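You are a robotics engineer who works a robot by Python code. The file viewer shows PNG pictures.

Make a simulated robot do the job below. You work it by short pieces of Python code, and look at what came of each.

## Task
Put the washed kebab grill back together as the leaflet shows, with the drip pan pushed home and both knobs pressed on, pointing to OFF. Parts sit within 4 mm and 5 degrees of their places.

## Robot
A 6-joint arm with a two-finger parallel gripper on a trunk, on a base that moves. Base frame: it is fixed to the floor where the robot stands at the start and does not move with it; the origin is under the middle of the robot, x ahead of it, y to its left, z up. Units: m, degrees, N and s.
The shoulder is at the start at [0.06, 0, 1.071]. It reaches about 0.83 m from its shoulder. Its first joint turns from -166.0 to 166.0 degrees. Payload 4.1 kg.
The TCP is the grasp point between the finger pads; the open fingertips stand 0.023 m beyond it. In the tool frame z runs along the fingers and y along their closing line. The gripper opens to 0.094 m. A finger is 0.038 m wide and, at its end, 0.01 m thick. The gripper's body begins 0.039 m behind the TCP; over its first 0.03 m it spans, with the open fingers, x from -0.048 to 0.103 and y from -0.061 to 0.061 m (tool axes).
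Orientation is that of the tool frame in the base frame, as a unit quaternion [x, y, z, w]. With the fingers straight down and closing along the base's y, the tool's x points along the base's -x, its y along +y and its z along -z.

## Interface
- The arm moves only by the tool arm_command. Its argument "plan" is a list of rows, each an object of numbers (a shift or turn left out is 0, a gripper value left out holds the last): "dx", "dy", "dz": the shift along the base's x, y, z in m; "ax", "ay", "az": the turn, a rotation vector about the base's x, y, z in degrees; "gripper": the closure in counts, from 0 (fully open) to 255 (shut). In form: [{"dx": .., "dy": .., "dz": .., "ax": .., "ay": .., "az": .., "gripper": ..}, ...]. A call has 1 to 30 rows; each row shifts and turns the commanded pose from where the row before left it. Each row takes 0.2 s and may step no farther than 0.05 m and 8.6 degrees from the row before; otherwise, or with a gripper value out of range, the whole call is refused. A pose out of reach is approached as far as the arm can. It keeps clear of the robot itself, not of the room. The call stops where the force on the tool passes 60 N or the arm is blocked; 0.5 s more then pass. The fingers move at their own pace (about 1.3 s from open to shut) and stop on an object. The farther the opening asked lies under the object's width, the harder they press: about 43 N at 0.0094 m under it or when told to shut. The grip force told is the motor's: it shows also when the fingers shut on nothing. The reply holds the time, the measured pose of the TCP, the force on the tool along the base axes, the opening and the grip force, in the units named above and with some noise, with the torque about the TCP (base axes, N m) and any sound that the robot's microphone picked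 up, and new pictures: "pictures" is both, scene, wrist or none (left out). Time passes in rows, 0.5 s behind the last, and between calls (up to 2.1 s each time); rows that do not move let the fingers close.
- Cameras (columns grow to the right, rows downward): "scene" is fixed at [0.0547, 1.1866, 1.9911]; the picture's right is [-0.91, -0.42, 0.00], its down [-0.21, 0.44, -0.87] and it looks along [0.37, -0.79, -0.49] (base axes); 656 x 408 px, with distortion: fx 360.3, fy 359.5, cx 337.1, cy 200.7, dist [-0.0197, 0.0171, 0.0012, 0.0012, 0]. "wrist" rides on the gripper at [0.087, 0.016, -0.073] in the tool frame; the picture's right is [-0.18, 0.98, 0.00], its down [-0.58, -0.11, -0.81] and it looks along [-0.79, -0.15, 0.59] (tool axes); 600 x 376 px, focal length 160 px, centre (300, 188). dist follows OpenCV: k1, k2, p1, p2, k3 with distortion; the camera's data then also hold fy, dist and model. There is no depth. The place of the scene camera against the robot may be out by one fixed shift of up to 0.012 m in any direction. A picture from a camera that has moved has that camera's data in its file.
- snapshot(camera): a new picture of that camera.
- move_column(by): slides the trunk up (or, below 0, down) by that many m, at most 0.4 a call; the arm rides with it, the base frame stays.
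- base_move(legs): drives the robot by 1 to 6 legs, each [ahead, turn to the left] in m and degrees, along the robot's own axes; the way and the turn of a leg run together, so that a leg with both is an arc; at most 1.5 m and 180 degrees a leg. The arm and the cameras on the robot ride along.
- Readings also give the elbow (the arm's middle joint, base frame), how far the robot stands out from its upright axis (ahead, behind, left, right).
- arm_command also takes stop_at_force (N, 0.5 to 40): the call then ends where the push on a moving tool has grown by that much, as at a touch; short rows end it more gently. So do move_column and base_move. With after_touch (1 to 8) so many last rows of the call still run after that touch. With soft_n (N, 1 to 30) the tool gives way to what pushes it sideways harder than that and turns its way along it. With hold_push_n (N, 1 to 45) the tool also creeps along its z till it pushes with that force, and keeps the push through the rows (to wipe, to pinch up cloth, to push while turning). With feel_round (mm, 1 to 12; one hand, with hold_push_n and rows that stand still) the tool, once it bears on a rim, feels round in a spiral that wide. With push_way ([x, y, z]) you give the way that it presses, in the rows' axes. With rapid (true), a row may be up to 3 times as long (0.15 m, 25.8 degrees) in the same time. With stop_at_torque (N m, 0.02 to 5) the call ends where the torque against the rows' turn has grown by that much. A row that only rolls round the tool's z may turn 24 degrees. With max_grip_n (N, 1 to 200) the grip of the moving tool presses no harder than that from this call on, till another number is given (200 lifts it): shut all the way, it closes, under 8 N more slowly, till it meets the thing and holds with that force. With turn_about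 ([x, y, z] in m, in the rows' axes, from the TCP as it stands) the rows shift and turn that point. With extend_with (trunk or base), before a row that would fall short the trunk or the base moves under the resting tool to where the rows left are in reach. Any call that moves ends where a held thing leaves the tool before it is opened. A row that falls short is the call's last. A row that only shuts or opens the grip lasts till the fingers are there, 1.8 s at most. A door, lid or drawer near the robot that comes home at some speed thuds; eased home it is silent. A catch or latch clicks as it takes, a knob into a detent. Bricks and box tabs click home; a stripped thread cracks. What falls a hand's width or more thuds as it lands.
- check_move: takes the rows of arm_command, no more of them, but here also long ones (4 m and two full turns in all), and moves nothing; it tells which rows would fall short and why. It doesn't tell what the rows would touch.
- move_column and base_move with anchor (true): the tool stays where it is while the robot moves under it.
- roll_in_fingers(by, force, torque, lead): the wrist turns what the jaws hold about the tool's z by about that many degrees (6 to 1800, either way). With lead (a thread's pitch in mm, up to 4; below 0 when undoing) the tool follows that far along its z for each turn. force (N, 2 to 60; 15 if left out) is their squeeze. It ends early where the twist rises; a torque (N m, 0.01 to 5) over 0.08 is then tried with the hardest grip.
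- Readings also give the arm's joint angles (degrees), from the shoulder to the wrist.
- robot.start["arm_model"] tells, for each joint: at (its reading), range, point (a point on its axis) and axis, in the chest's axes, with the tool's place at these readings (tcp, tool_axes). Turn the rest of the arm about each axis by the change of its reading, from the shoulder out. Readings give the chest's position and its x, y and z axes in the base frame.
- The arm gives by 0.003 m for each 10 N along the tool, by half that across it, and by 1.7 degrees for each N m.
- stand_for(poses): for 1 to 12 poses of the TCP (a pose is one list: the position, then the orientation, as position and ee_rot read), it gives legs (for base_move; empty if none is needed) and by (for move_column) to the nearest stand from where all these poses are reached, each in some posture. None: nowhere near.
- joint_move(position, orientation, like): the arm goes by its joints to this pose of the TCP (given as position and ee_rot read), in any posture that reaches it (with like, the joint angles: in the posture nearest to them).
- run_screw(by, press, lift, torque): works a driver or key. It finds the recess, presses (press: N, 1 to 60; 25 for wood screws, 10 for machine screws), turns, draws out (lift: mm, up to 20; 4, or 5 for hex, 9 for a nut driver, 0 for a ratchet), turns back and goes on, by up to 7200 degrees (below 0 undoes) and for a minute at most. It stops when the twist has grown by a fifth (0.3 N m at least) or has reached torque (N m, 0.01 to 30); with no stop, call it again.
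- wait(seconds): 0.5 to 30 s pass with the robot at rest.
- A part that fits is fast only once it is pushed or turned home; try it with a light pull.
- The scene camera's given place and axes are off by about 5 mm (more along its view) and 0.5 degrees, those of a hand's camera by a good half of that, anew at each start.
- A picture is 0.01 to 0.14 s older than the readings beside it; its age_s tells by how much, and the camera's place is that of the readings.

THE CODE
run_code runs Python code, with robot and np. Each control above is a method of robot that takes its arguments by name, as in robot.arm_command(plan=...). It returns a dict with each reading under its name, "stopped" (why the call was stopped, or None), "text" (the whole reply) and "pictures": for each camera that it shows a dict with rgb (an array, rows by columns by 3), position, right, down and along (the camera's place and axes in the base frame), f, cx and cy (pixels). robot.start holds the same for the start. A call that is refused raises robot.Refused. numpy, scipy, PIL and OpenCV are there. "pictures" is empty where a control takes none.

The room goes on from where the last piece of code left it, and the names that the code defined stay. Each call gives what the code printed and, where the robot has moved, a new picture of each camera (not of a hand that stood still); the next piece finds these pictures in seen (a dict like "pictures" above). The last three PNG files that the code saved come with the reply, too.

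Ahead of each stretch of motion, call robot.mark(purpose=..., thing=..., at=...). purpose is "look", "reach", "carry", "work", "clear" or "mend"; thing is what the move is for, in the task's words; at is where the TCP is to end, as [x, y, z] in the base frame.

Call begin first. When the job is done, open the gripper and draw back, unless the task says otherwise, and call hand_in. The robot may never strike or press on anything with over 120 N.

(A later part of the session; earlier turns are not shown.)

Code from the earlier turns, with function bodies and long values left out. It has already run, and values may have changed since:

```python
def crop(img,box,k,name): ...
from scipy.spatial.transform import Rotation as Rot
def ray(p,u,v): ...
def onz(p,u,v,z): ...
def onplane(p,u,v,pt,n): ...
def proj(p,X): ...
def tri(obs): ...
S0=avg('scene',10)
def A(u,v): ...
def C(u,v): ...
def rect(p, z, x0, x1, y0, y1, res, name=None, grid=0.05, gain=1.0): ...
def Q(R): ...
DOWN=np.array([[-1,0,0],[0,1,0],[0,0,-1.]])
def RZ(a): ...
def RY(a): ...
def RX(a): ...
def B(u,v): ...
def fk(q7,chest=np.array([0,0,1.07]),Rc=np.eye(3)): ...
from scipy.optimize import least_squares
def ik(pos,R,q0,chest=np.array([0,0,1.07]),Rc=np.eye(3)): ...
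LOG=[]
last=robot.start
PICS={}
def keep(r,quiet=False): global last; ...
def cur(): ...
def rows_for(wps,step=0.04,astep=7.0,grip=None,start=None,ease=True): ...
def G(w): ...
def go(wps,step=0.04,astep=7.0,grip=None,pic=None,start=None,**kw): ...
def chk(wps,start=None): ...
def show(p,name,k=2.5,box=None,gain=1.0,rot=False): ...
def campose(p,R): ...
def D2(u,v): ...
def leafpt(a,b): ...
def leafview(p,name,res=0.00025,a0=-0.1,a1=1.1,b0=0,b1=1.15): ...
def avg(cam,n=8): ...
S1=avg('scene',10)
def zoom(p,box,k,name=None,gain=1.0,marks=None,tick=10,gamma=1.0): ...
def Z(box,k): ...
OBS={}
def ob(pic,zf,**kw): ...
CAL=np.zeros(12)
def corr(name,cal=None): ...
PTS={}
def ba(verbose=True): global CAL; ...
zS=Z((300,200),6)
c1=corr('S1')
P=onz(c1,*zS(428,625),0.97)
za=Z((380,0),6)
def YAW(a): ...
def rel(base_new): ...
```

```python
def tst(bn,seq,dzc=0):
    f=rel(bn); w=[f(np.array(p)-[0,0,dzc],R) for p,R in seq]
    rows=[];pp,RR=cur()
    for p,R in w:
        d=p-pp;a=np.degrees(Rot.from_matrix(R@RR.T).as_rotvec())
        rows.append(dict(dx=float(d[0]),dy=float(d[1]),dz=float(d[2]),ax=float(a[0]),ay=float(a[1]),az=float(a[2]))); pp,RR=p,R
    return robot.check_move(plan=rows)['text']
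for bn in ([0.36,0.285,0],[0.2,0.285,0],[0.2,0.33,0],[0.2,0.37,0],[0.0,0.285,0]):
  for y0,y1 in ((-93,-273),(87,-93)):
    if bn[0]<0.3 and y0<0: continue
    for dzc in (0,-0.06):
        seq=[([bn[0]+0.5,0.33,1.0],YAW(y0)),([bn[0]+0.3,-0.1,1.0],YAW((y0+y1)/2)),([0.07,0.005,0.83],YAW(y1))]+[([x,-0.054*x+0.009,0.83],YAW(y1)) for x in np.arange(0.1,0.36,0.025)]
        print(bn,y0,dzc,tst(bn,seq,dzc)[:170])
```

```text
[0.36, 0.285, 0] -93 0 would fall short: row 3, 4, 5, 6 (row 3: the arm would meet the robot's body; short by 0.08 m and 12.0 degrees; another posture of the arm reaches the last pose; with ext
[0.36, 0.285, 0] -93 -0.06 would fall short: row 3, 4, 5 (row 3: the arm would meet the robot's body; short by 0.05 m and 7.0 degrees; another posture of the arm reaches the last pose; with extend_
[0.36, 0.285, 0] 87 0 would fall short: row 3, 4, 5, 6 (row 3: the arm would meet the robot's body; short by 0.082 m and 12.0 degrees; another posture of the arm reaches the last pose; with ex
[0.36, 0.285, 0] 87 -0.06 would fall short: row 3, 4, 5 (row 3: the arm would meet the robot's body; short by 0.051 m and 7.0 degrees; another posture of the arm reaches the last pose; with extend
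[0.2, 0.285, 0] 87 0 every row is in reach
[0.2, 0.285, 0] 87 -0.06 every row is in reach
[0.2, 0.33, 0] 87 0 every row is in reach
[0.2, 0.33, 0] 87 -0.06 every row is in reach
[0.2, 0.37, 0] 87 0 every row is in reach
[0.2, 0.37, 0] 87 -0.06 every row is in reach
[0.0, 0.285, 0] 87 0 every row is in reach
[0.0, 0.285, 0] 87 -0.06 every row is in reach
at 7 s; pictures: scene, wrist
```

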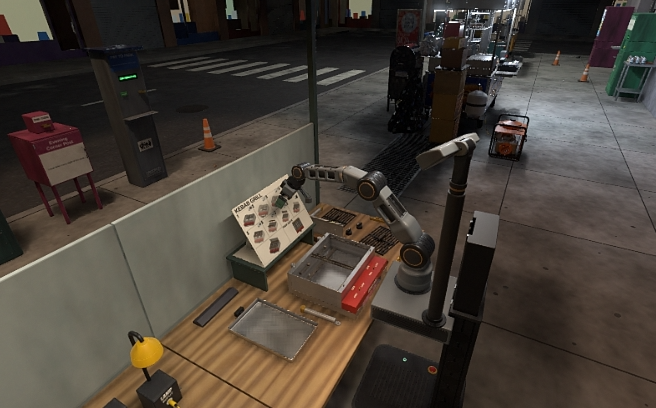

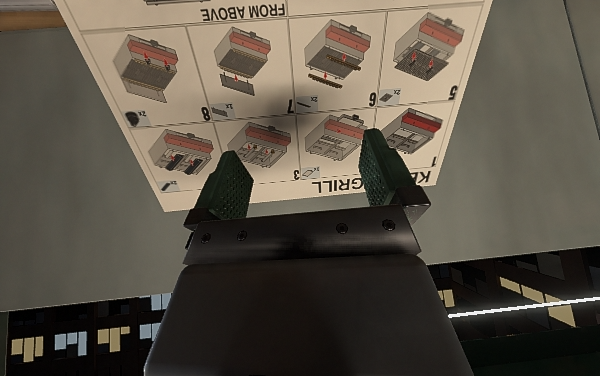

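```python
bn=[0.24,0.29,-8]
seq=[([0.90,0.33,0.95],YAW(87)),([0.90,0.33,0.822],YAW(87)),([0.85,0.25,1.0],YAW(60)),([0.6,-0.1,1.0],YAW(0)),([0.25,-0.15,1.0],YAW(-60)),([0.06,0.005,0.83],YAW(-93))]+[([x,-0.054*x+0.009,0.83],YAW(-93)) for x in np.arange(0.1,0.36,0.05)]
print(tst(bn,seq))
robot.mark(purpose="reach",thing="drip pan",at=[0.90,0.33,0.825])
go([([0.73,-0.08,1.09],YAW(85))],astep=8)
PICS['w4']=avg('wrist',4)
zoom(PICS['w4'],(100,0,600,220),3,'a.png',gamma=0.8);
```

```text
every row is in reach
t 10.0 stop None p [ 0.7276 -0.0789  1.0891] F [0.1, 0.5, -0.9] T [0.01, 0.03, -0.01] open 0.0939 grip 0.0
   q [9.2, 27.4, 0.0, 90.3, -0.1, 62.1, -94.3] base [0.1819, 0.0019, -0.3] chest [0.1823, -0.0005, 1.1312]
   >> joints allow a turn about the tool's z of: [260.0, -70.0]
at 10 s; pictures: scene, wrist, a.png
```

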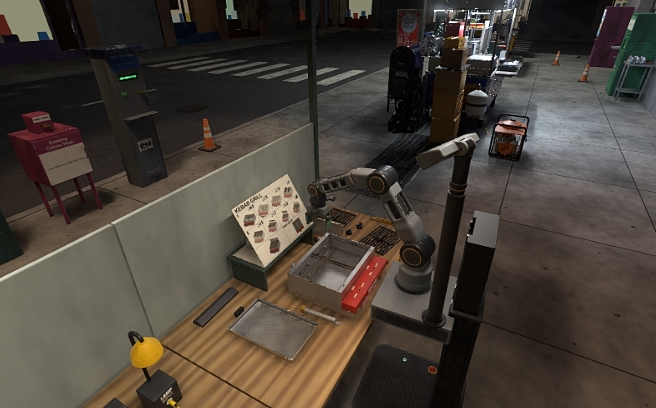

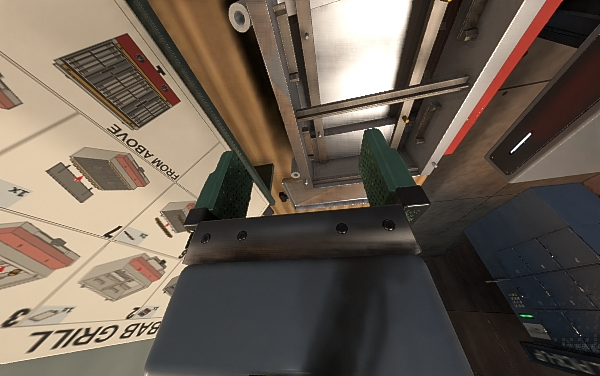

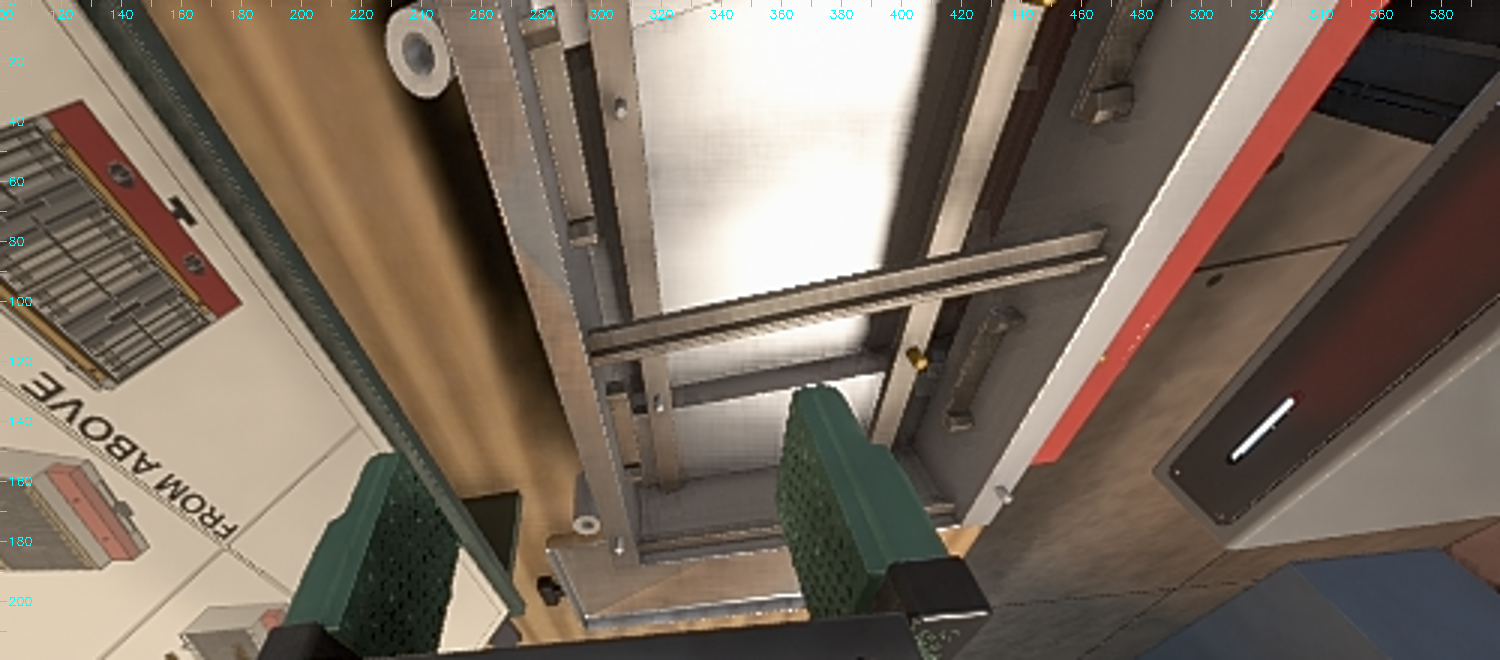

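```python
zoom(PICS['w4'],(220,0,500,215),6,'a.png',gamma=0.8)
bl=np.array([0.889,0.168,0.945]); 
zoom(PICS['w4'],(40,20,200,140),9,'b.png',gamma=1.0)
for k,r in (('w0',robot.start),('w1',LOG[1]),('w2',LOG[2]),('w3',LOG[3]),('w4',LOG[4])):
    R=Rot.from_quat(r['ee_rot']).as_matrix(); w=PICS[k]
    pf,Rf,_=fk(r['joint angles'],np.array(r['chest position']),np.array(r['chest axes']).T)
    print(k,R.T@(w['position']-np.array(r['position'])),R.T@w['right'],R.T@w['along'],'fk',Rf.T@(w['position']-pf))
```

```text
w0 [ 0.0879  0.0156 -0.0732] [-0.1841  0.9829 -0.0021] [-0.7916 -0.147   0.5931] fk [ 0.0873  0.0159 -0.0736]
w1 [ 0.0878  0.0148 -0.0731] [-0.1847  0.9828 -0.0017] [-0.7917 -0.1479  0.5927] fk [ 0.087   0.0157 -0.0727]
w2 [ 0.0888  0.0156 -0.0735] [-0.1829  0.9831 -0.002 ] [-0.7926 -0.1463  0.5919] fk [ 0.0875  0.0167 -0.0727]
w3 [ 0.0892  0.0167 -0.0749] [-0.1856  0.9826  0.0013] [-0.7923 -0.1504  0.5913] fk [ 0.0879  0.0168 -0.0732]
w4 [ 0.0886  0.0157 -0.0744] [-0.1837  0.983  -0.0014] [-0.793  -0.1473  0.5911] fk [ 0.0871  0.0156 -0.0732]
at 10 s; pictures: a.png, b.png
```

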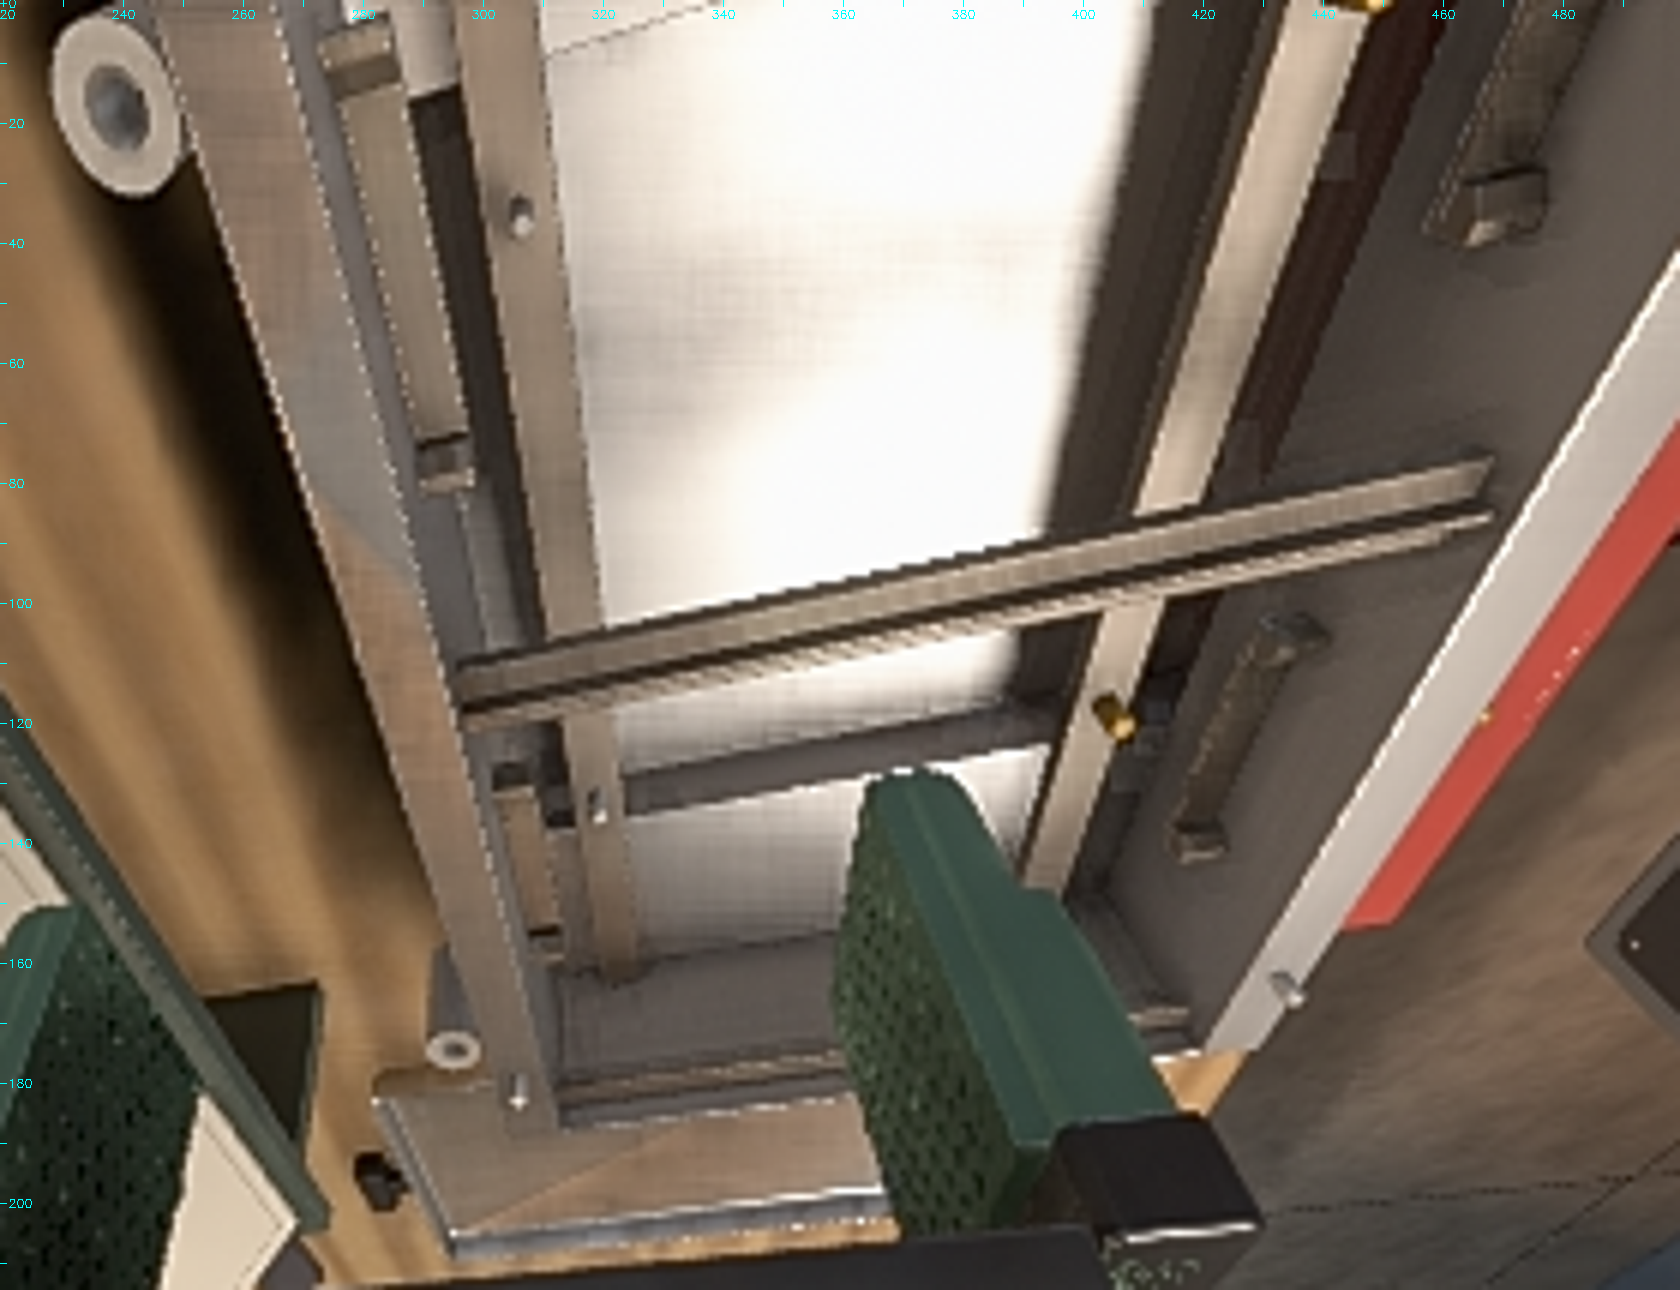

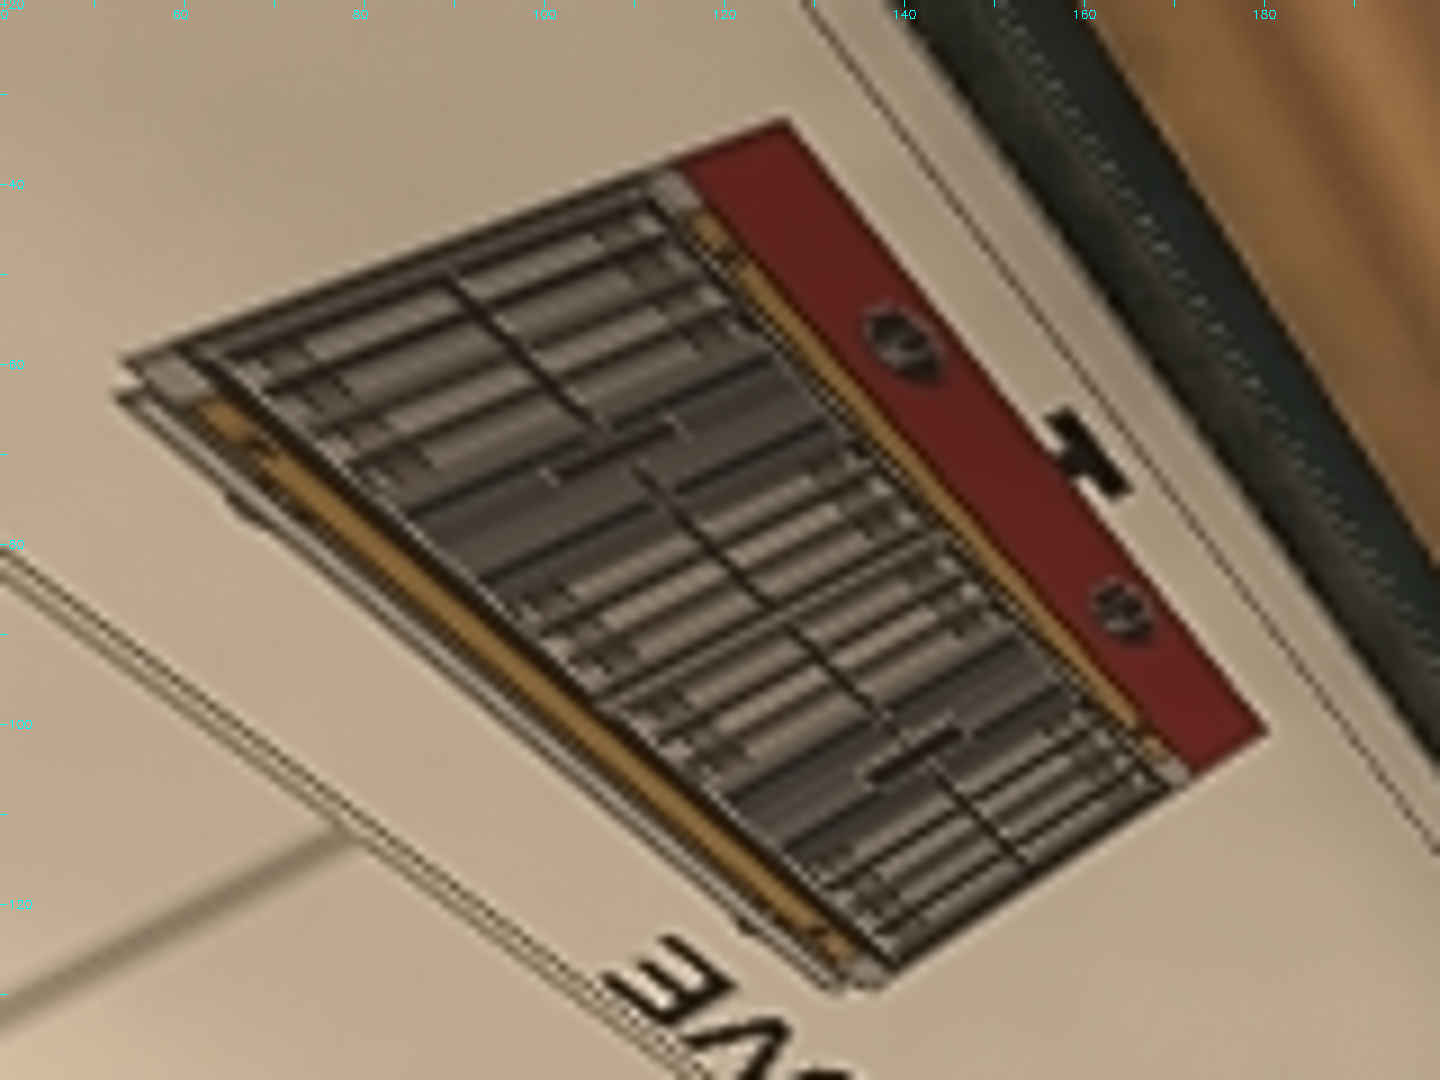

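```python
ob('w4',Z((220,0),6),sockR=(117,105),sockL=(454,1049),bpegR=(522,224),bpegL=(599,815),pegBL=(519,1102),pegFL=(1296,998),stemL=(1486,716),topBL=(510,1134),inFL=(1203,1050),topFL=(1258,1049),redFL=(1392,926),panFL=(449,1237),jetL=(1122,728),inBL=(560,1128),panFR=(375,1102))
ob('w2',Z((180,0),5),inBL=(1245,524))
ob('S0',Z((185,195),7),panFR=(507,722),panNR=(929,905))
ob('w0',Z((300,105),7),panNR=(1149,313))
ba(['sockR','sockL','bpegR','bpegL','pegBL','pegBR','pegFL','pegFR','stemL','topBL','topBR','topFL','topFR','redFL','redFR','redbotL','panFL','panFR','panNL','panNR','tabc','inBL','inFL'])
keep(robot.base_move(legs=[[0,90.6],[0.294,0],[0,-98.3]]))
```

```text
wrist rot [-0.2853  0.5183  0.0974] t [-0.0011 -0.0014 -0.004 ] sd [0.0972 0.1129 0.1112] [0.0009 0.0026 0.0016]
scene rot [-0.0851  0.4501 -0.1689] t [ 0.002  -0.0084 -0.0047]
redFL    [0.4331 0.163  0.8843] sd [0.8 0.8 3.3] {'w1': 0.2, 'w0': 0.1, 'S0': 0.7, 'w4': 1.1}
redFR    [ 0.4137 -0.1958  0.8824] sd [1.5 0.8 4.1] {'w1': 0.1, 'w0': 0.2, 'S0': 1.4}
topFL    [0.5005 0.1597 0.9351] sd [0.7 0.8 3.2] {'w1': 0.2, 'w0': 0.3, 'S0': 0.1, 'w4': 0.6}
topFR    [ 0.481  -0.2005  0.9341] sd [1.9 0.9 3.5] {'w1': 0.2, 'w0': 0.2, 'S0': 0.6}
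inFL     [0.5203 0.1546 0.9366] sd [0.8 0.9 3.3] {'w1': 0.4, 'w0': 0.3, 'w4': 0.1}
stemL    [0.4572 0.0614 0.8977] sd [0.8 0.7 3.4] {'w1': 0.5, 'w0': 0.6, 'w4': 0.3}
pegFL    [0.508  0.1191 0.9473] sd [0.8 0.7 3.2] {'w1': 0.2, 'w0': 0.1, 'w4': 0.1}
pegFR    [ 0.49   -0.1616  0.9489] sd [2.2 1.  3.8] {'w1': 0.1, 'w0': 0.2}
panNL    [0.5729 0.4517 0.8233] sd [1.2 1.7 3.8] {'w1': 0.0, 'w0': 0.1, 'S0': 0.1}
panFL    [0.8856 0.4341 0.8248] sd [2.  2.1 3.9] {'w1': 0.2, 'w2': 0.9, 'w0': 0.1, 'S0': 0.2, 'w4': 4.1}
bpegR    [ 0.7091 -0.1131  0.8687] sd [0.6 0.7 3.3] {'w1': 0.3, 'w2': 0.3, 'w0': 0.2, 'w4': 0.1}
bpegL    [0.7188 0.0486 0.8681] sd [1.  1.  3.5] {'w1': 0.2, 'w2': 0.2, 'w4': 0.1}
sockR    [ 0.769  -0.1574  0.9347] sd [0.8 0.8 3.3] {'w1': 0.2, 'w2': 0.3, 'w4': 0.1}
topBR    [ 0.753  -0.216   0.9366] sd [1.9 1.5 3.5] {'w1': 0.8, 'w2': 0.1, 'S0': 0.2}
topBL    [0.7741 0.1468 0.9341] sd [2.2 1.9 3.6] {'w1': 0.1, 'w2': 0.7, 'S0': 0.7, 'w4': 1.6}
redbotL  [0.4333 0.162  0.8457] sd [1.1 1.4 3.4] {'w1': 0.3, 'w0': 0.3, 'S0': 0.4}
tabc     [ 0.3276 -0.6599  0.7981] sd [1.4 3.9 5.1] {'w1': 0.3, 'w0': 0.5, 'S0': 0.3}
sockL    [0.783  0.0851 0.9343] sd [1.1 1.1 3.2] {'w2': 0.2, 'S0': 0.5, 'w4': 0.1}
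pegBL    [0.7641 0.1068 0.9442] sd [1.3 1.4 3.4] {'w2': 0.3, 'w4': 0.7}
inBL     [0.7559 0.1446 0.9339] sd [1.3 1.6 3.3] {'w4': 0.2, 'w2': 0.1}
panFR    [0.8795 0.2422 0.8216] sd [1.6 2.1 3.6] {'w4': 0.0, 'S0': 0.0}
panNR    [0.5638 0.2595 0.8217] sd [1.5 1.5 3.6] {'S0': 0.1, 'w0': 0.0}
t 19.9 stop None p [0.7081 0.1762 1.0903] F [0.0, 0.0, 0.5] T [0.02, -0.01, 0.02] open 0.0939 grip 0.0
   q [9.1, 27.4, 0.0, 90.2, -0.1, 62.3, -94.1] base [0.1698, 0.2966, -4.1] chest [0.1697, 0.2934, 1.1302]
at 20 s; pictures: scene, wrist
```

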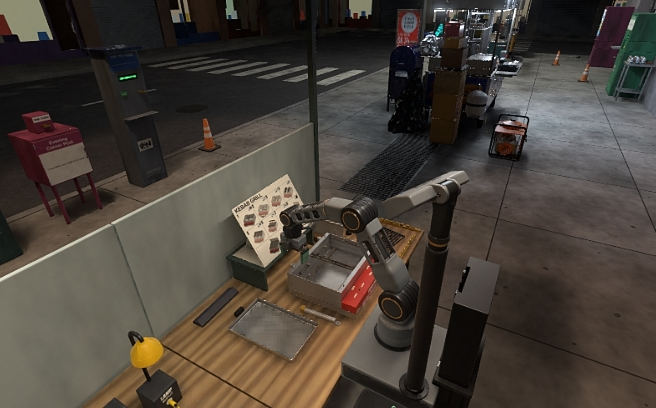

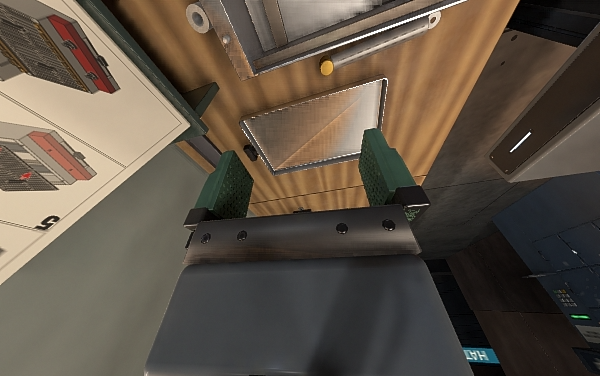

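```python
PICS['w5']=avg('wrist',4)
keep(robot.base_move(legs=[[0.07,-4]]))
PICS['w6']=avg('wrist',4)
zoom(PICS['w5'],(180,0,460,190),6,'a.png',gamma=0.8)
zoom(PICS['w6'],(200,0,520,190),5,'b.png',gamma=0.8);
```

```text
t 21.4 stop None p [0.77   0.1328 1.0893] F [0.4, 0.1, 0.6] T [-0.03, -0.02, -0.02] open 0.0939 grip 0.1
   q [9.1, 27.4, 0.0, 90.2, -0.1, 62.3, -94.1] base [0.2422, 0.2844, -8.0] chest [0.2422, 0.2849, 1.1315]
at 21 s; pictures: scene, wrist, a.png, b.png
```

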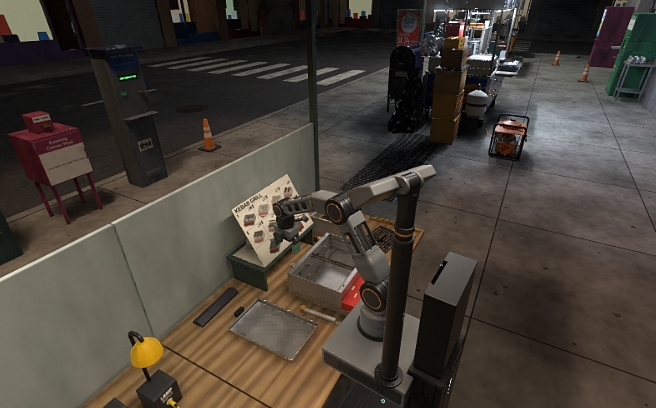

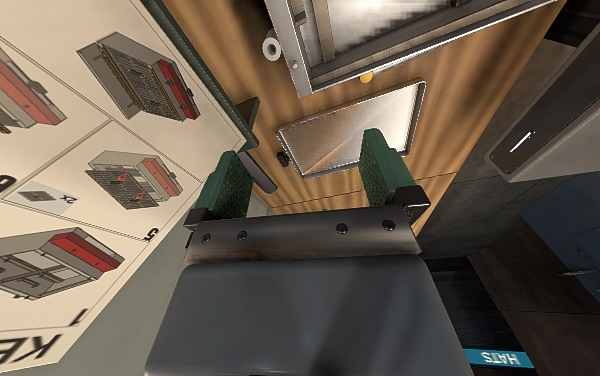

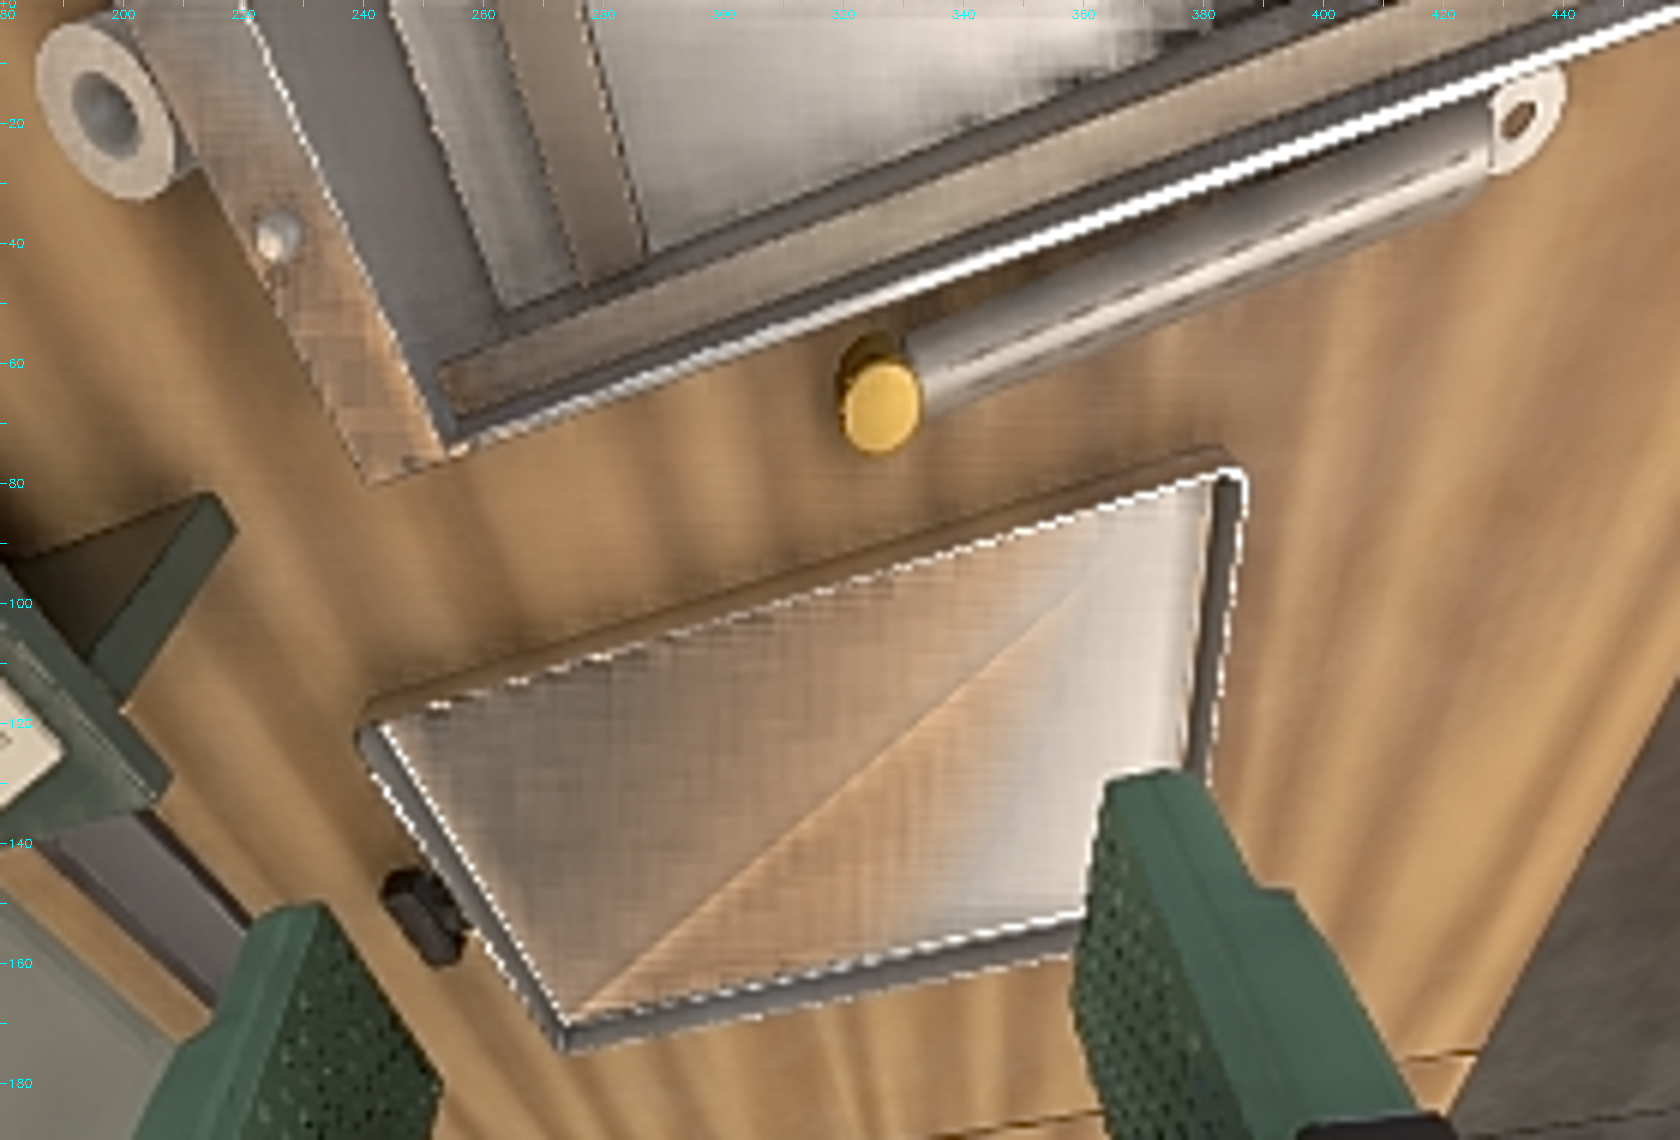

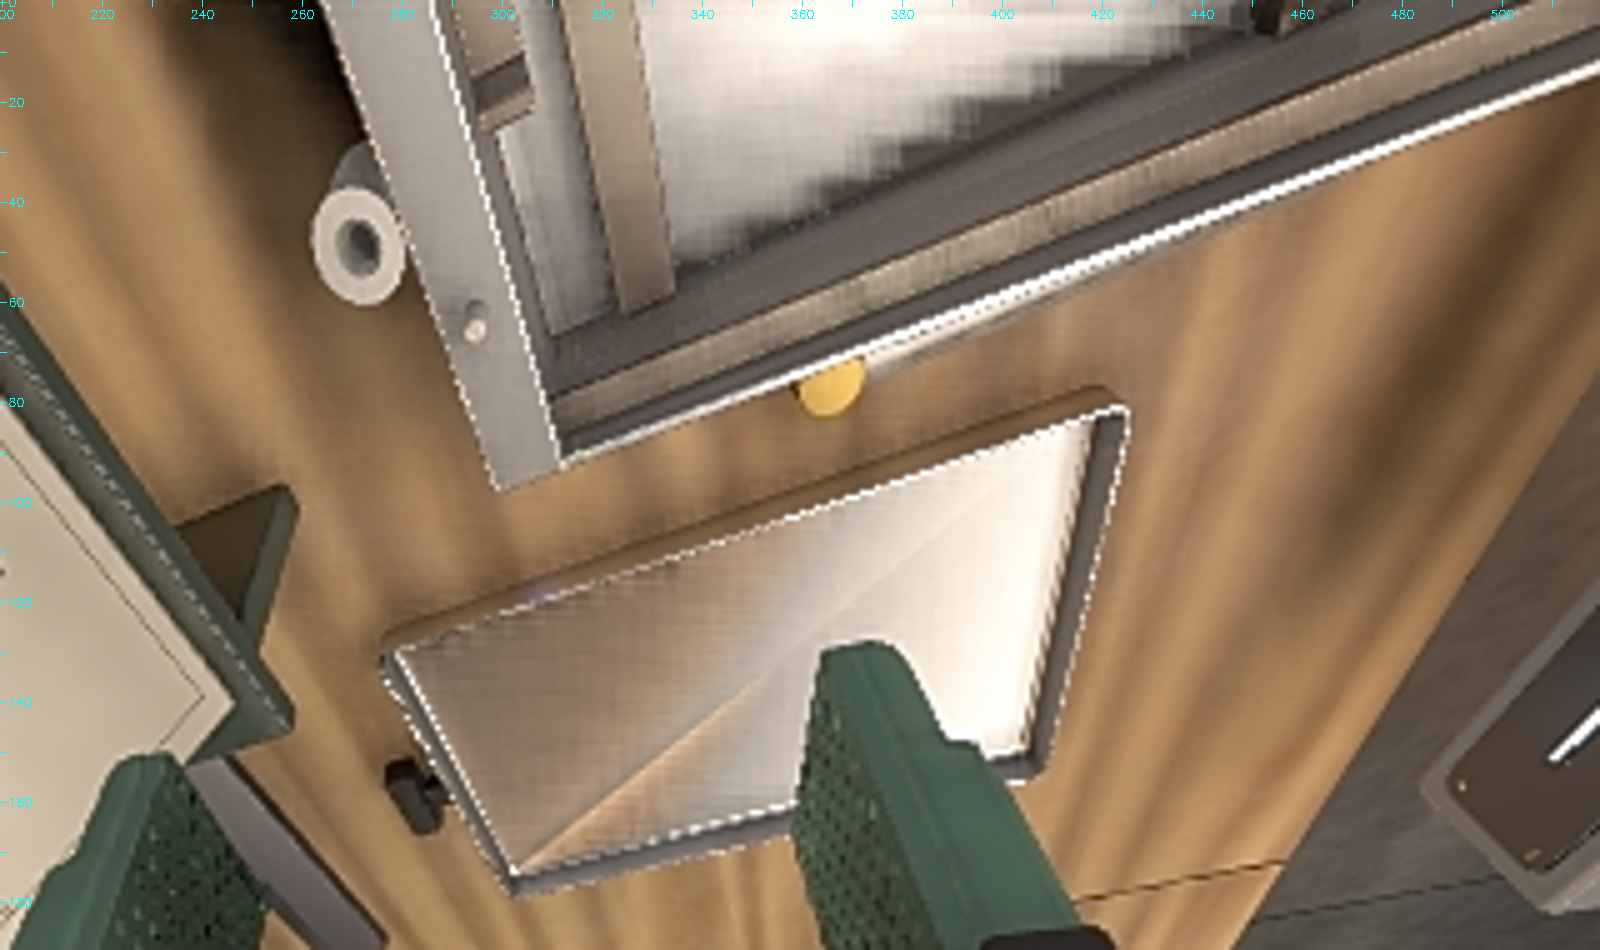

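```python
ob('w5',Z((180,0),6),sockL=(106,113),pegBL=(274,245),topBL=(371,489),inBL=(446,449),standc=(166,800),b1cap=(881,409),b1eye=(1519,119),leafBL=(65,751))
ob('w6',Z((200,0),5),sockL=(359,245),pegBL=(475,332),topBL=(500,493),inBL=(560,461),standc=(291,735),leafBL=(235,704))
ob('S0',Z((185,195),7),b1cap=(826,782),b1eye=(1070,897),leafBL=(556,509))
del OBS['panFL']['w4']
ba(['sockL','pegBL','topBL','inBL','standc','b1cap','b1eye','leafBL'])
def tcp_from(w):
    M=np.array([w['right'],w['down'],w['along']],float).T
    R=M@np.linalg.inv(CM); U,_,Vt=np.linalg.svd(R); R=U@Vt
    return np.array(w['position'])-R@CP,R
CM=np.array([[-0.1842,0.9829,-0.0012],[0,0,0],[-0.7922,-0.1478,0.5920]]); CM[1]=np.cross(CM[2],CM[0]); U,_,Vt=np.linalg.svd(CM); CM=(U@Vt).T
CP=np.array([0.0873,0.0160,-0.0732])
def cur():
    w=robot.snapshot(camera='wrist')['pictures']['wrist']
    return tcp_from(w)
print(cur(),last['position'])
go([([0.85,0.31,1.02],YAW(87)),([0.895,0.336,0.89],YAW(87))])
PICS['w7']=avg('wrist',4); print(cur()[0])
zoom(PICS['w7'],(150,0,600,220),4,'a.png',gamma=0.7);
```

```text
wrist rot [-0.2414  0.6696  0.2187] t [-0.0017  0.0002 -0.0027] sd [0.0941 0.0924 0.0934] [0.0008 0.0023 0.0013]
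scene rot [-0.1137  0.3742 -0.0402] t [ 0.0046 -0.0096  0.0023]
topBL    [0.7747 0.1446 0.9361] sd [0.7 0.7 2.7] {'w1': 0.7, 'w2': 1.8, 'S0': 0.7, 'w4': 1.0, 'w5': 0.3, 'w6': 0.1}
sockL    [0.782  0.0836 0.9376] sd [0.6 0.5 2.6] {'w2': 0.4, 'S0': 0.5, 'w4': 0.2, 'w5': 0.4, 'w6': 0.3}
pegBL    [0.7637 0.1054 0.9472] sd [0.7 0.6 2.6] {'w2': 0.2, 'w4': 0.7, 'w5': 0.6, 'w6': 0.6}
inBL     [0.7562 0.1435 0.9363] sd [0.7 0.7 2.6] {'w4': 0.4, 'w2': 0.3, 'w5': 0.3, 'w6': 0.6}
standc   [0.8768 0.1913 0.9331] sd [2.5 1.9 4.2] {'w5': 0.6, 'w6': 0.8}
b1cap    [0.6664 0.2027 0.8287] sd [0.8 0.9 3.5] {'w5': 0.1, 'S0': 0.2}
b1eye    [0.4963 0.2031 0.8078] sd [1.1 0.7 3.4] {'w5': 0.1, 'S0': 0.4}
leafBL   [0.8793 0.1663 0.9448] sd [1.4 1.  3.2] {'w5': 0.5, 'w6': 0.7, 'S0': 0.1}
(array([0.7693, 0.1315, 1.0903]), array([[-0.226 , -0.9741,  0.0023],
       [-0.9741,  0.226 , -0.0016],
       [ 0.001 , -0.0026, -1.    ]])) [0.77, 0.1328, 1.0893]
t 23.7 stop None p [0.8943 0.3367 0.8884] F [0.3, -0.3, 0.5] T [-0.01, -0.01, 0.01] open 0.0939 grip 0.1
   q [-13.8, 65.6, 0.0, 58.9, -0.1, 55.7, -81.3] base [0.242, 0.2845, -8.0] chest [0.2425, 0.285, 1.1315]
   >> joints allow a turn about the tool's z of: [250.0, -90.0]
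[0.8943 0.3363 0.8876]
at 24 s; pictures: scene, wrist, a.png
```

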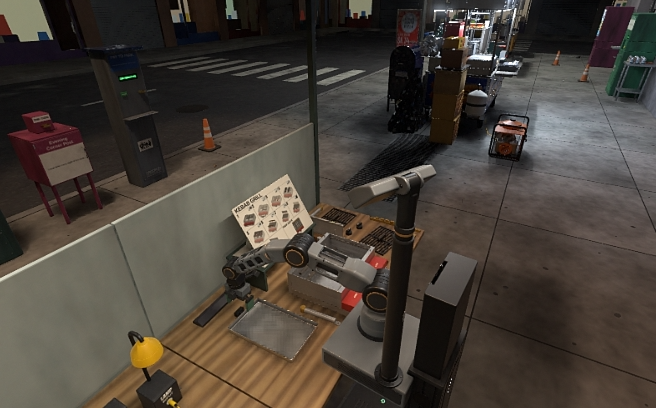

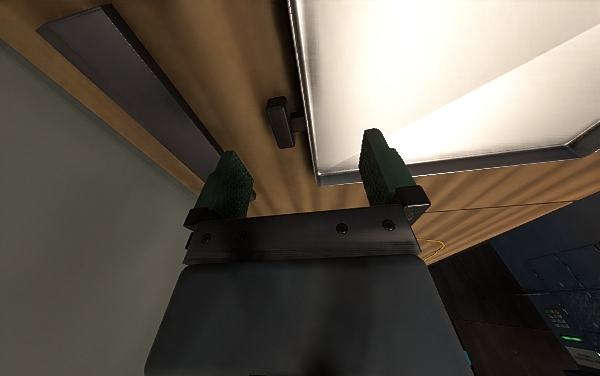

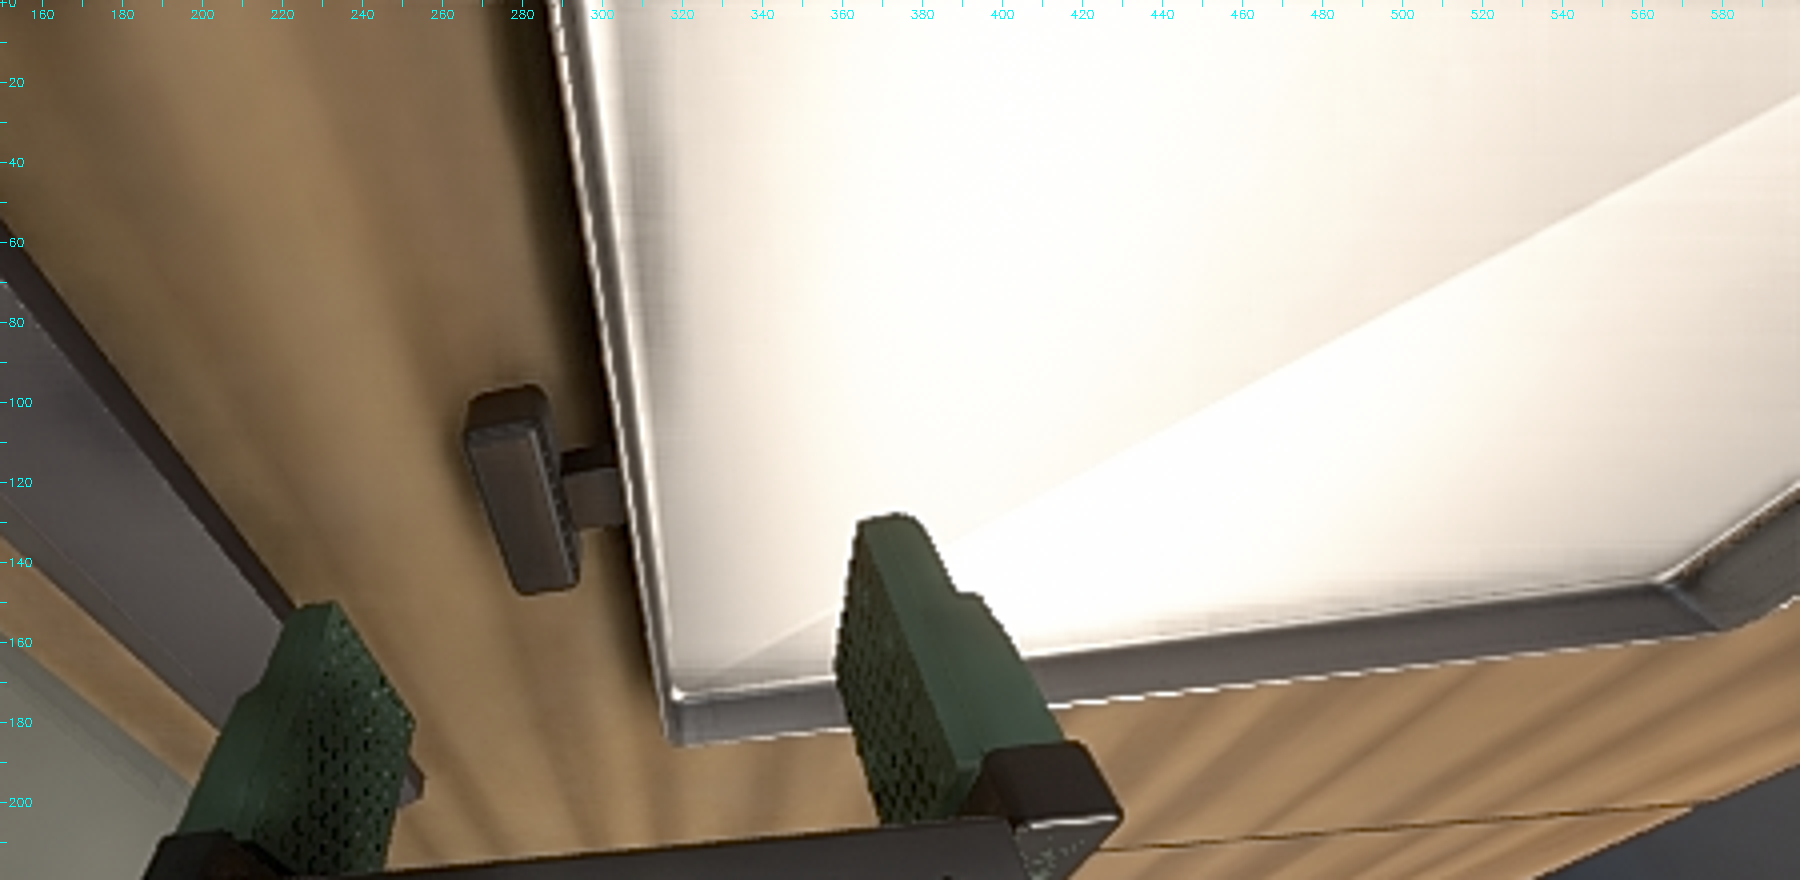

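```python
def linedist(p,A_,B_,u,v):
    # pixel distance of (u,v) from the projected 3D line AB
    o=np.array(p['position']); n=np.cross(np.array(A_)-o,np.array(B_)-o)
    a,b,c=n@p['right'],n@p['down'],n@p['along']
    _,d=ray(p,u,v); d=d/(d@p['along'])
    return (d@n)/np.hypot(a,b)*p['f']
def fitmodel(model,x0,obs,prior=None):
    # model(x)-> dict name: point or (A,B); obs: list (pic,name,u,v)
    cams={k:(corr(k) if isinstance(k,str) else None) for k,_,_,_ in obs}
    def f(x):
        m=model(x);r=[]
        for k,n,u,v in obs:
            g=m[n]
            if isinstance(g,tuple): r.append(linedist(cams[k],g[0],g[1],u,v))
            else: r.extend(proj(cams[k],g)[0]-[u,v])
        r=np.array(r)/0.4
        if prior is not None: r=np.r_[r,[(x[i]-m_)/s_ for i,m_,s_ in prior]]
        return r
    s=least_squares(f,x0,x_scale=0.01,loss='soft_l1')
    sd=np.sqrt(np.diag(np.linalg.pinv(s.jac.T@s.jac)))
    print('x',s.x,'\nsd',sd,'\nres',(s.fun*0.4).round(1)); return s.x
def OL(pic,zf,**kw): return [(pic,n,*zf(u,v)) for n,l in kw.items() for u,v in l]
def panm(x):
    cx,cy,a,L,W,z=x; R=RZ(np.degrees(a)); P=lambda u,v:np.array([cx,cy,z])+R@[u,v,0]
    return dict(far=(P(L/2,-1),P(L/2,1)),near=(P(-L/2,-1),P(-L/2,1)),left=(P(0,W/2),P(1,W/2)),right=(P(0,-W/2),P(1,-W/2)))
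o=OL('w7',Z((150,0),4),far=[(550,10),(598,290),(658,690)],left=[(700,746),(1060,707),(1700,634)],near=[(1790,601)])
o+=OL('w6',Z((200,0),5),right=[(540,595),(800,515),(1100,410)],near=[(1129,450),(1062,720)],left=[(560,890),(780,834),(1020,784)],far=[(388,680),(498,880)])
o+=OL('w5',Z((180,0),6),right=[(437,706),(870,578),(1200,472)],near=[(1247,520),(1212,760)],left=[(600,1047),(1050,960)],far=[(373,775),(548,1035)])
o+=OL('w1',Z((300,0),6),near=[(1300,459),(1660,411)],left=[(1535,568),(1230,845)],far=[(900,982),(1060,967)])
xp=fitmodel(panm,[0.725,0.347,-0.055,0.315,0.192,0.823],o); print(np.degrees(xp[2]))
z7=Z((150,0),4)
for z in (0.822,0.827): print(z,[onz(corr('w7'),*z7(u,v),z).round(4) for u,v in [(464,440),(515,595),(578,588),(545,415)]])
# handle top corners vs other pictures
print(tri([(corr('w7'),*z7(518,594)),(corr('w2'),*Z((180,0),5)(1395,597))]))
print(tri([(corr('w7'),*z7(466,440)),(corr('w2'),*Z((180,0),5)(1309,603))]))
zoom(PICS['w7'],(255,85,325,160),14,'a.png',gamma=0.55)
zoom(PICS['w0'],(335,108,445,145),14,'b.png',gamma=0.8)
zoom(PICS['w1'],(335,10,465,55),12,'c.png',gamma=0.8);
```

```text
x [ 0.7267  0.3461 -0.0573  0.3214  0.1991  0.8244] 
sd [0.0003 0.0007 0.0027 0.0008 0.0009 0.0006] 
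res [ 0.9 -0.4 -0.   0.3  0.   0.3  0.2  1.  -0.5  0.1 -0.4 -0.3 -0.2  0.6 -0.7 -0.4  0.1 -0.2 -0.4  0.7 -0.3  0.1  0.3 -0.4 -0.1 -0.7  0.9  0.8 -1.3
 -0.9 -0.  -0.2]
-3.282783301970762
0.822 [array([0.9199, 0.313 , 0.822 ]), array([0.9234, 0.3569, 0.822 ]), array([0.9059, 0.3587, 0.822 ]), array([0.9008, 0.312 , 0.822 ])]
0.827 [array([0.9183, 0.3107, 0.827 ]), array([0.9217, 0.3531, 0.827 ]), array([0.9048, 0.3548, 0.827 ]), array([0.8999, 0.3097, 0.827 ])]
(array([0.9208, 0.3567, 0.825 ]), array([0.0021, 0.0021]))
(array([0.9179, 0.3121, 0.8256]), array([0.0008, 0.0008]))
at 24 s; pictures: a.png, b.png, c.png
```

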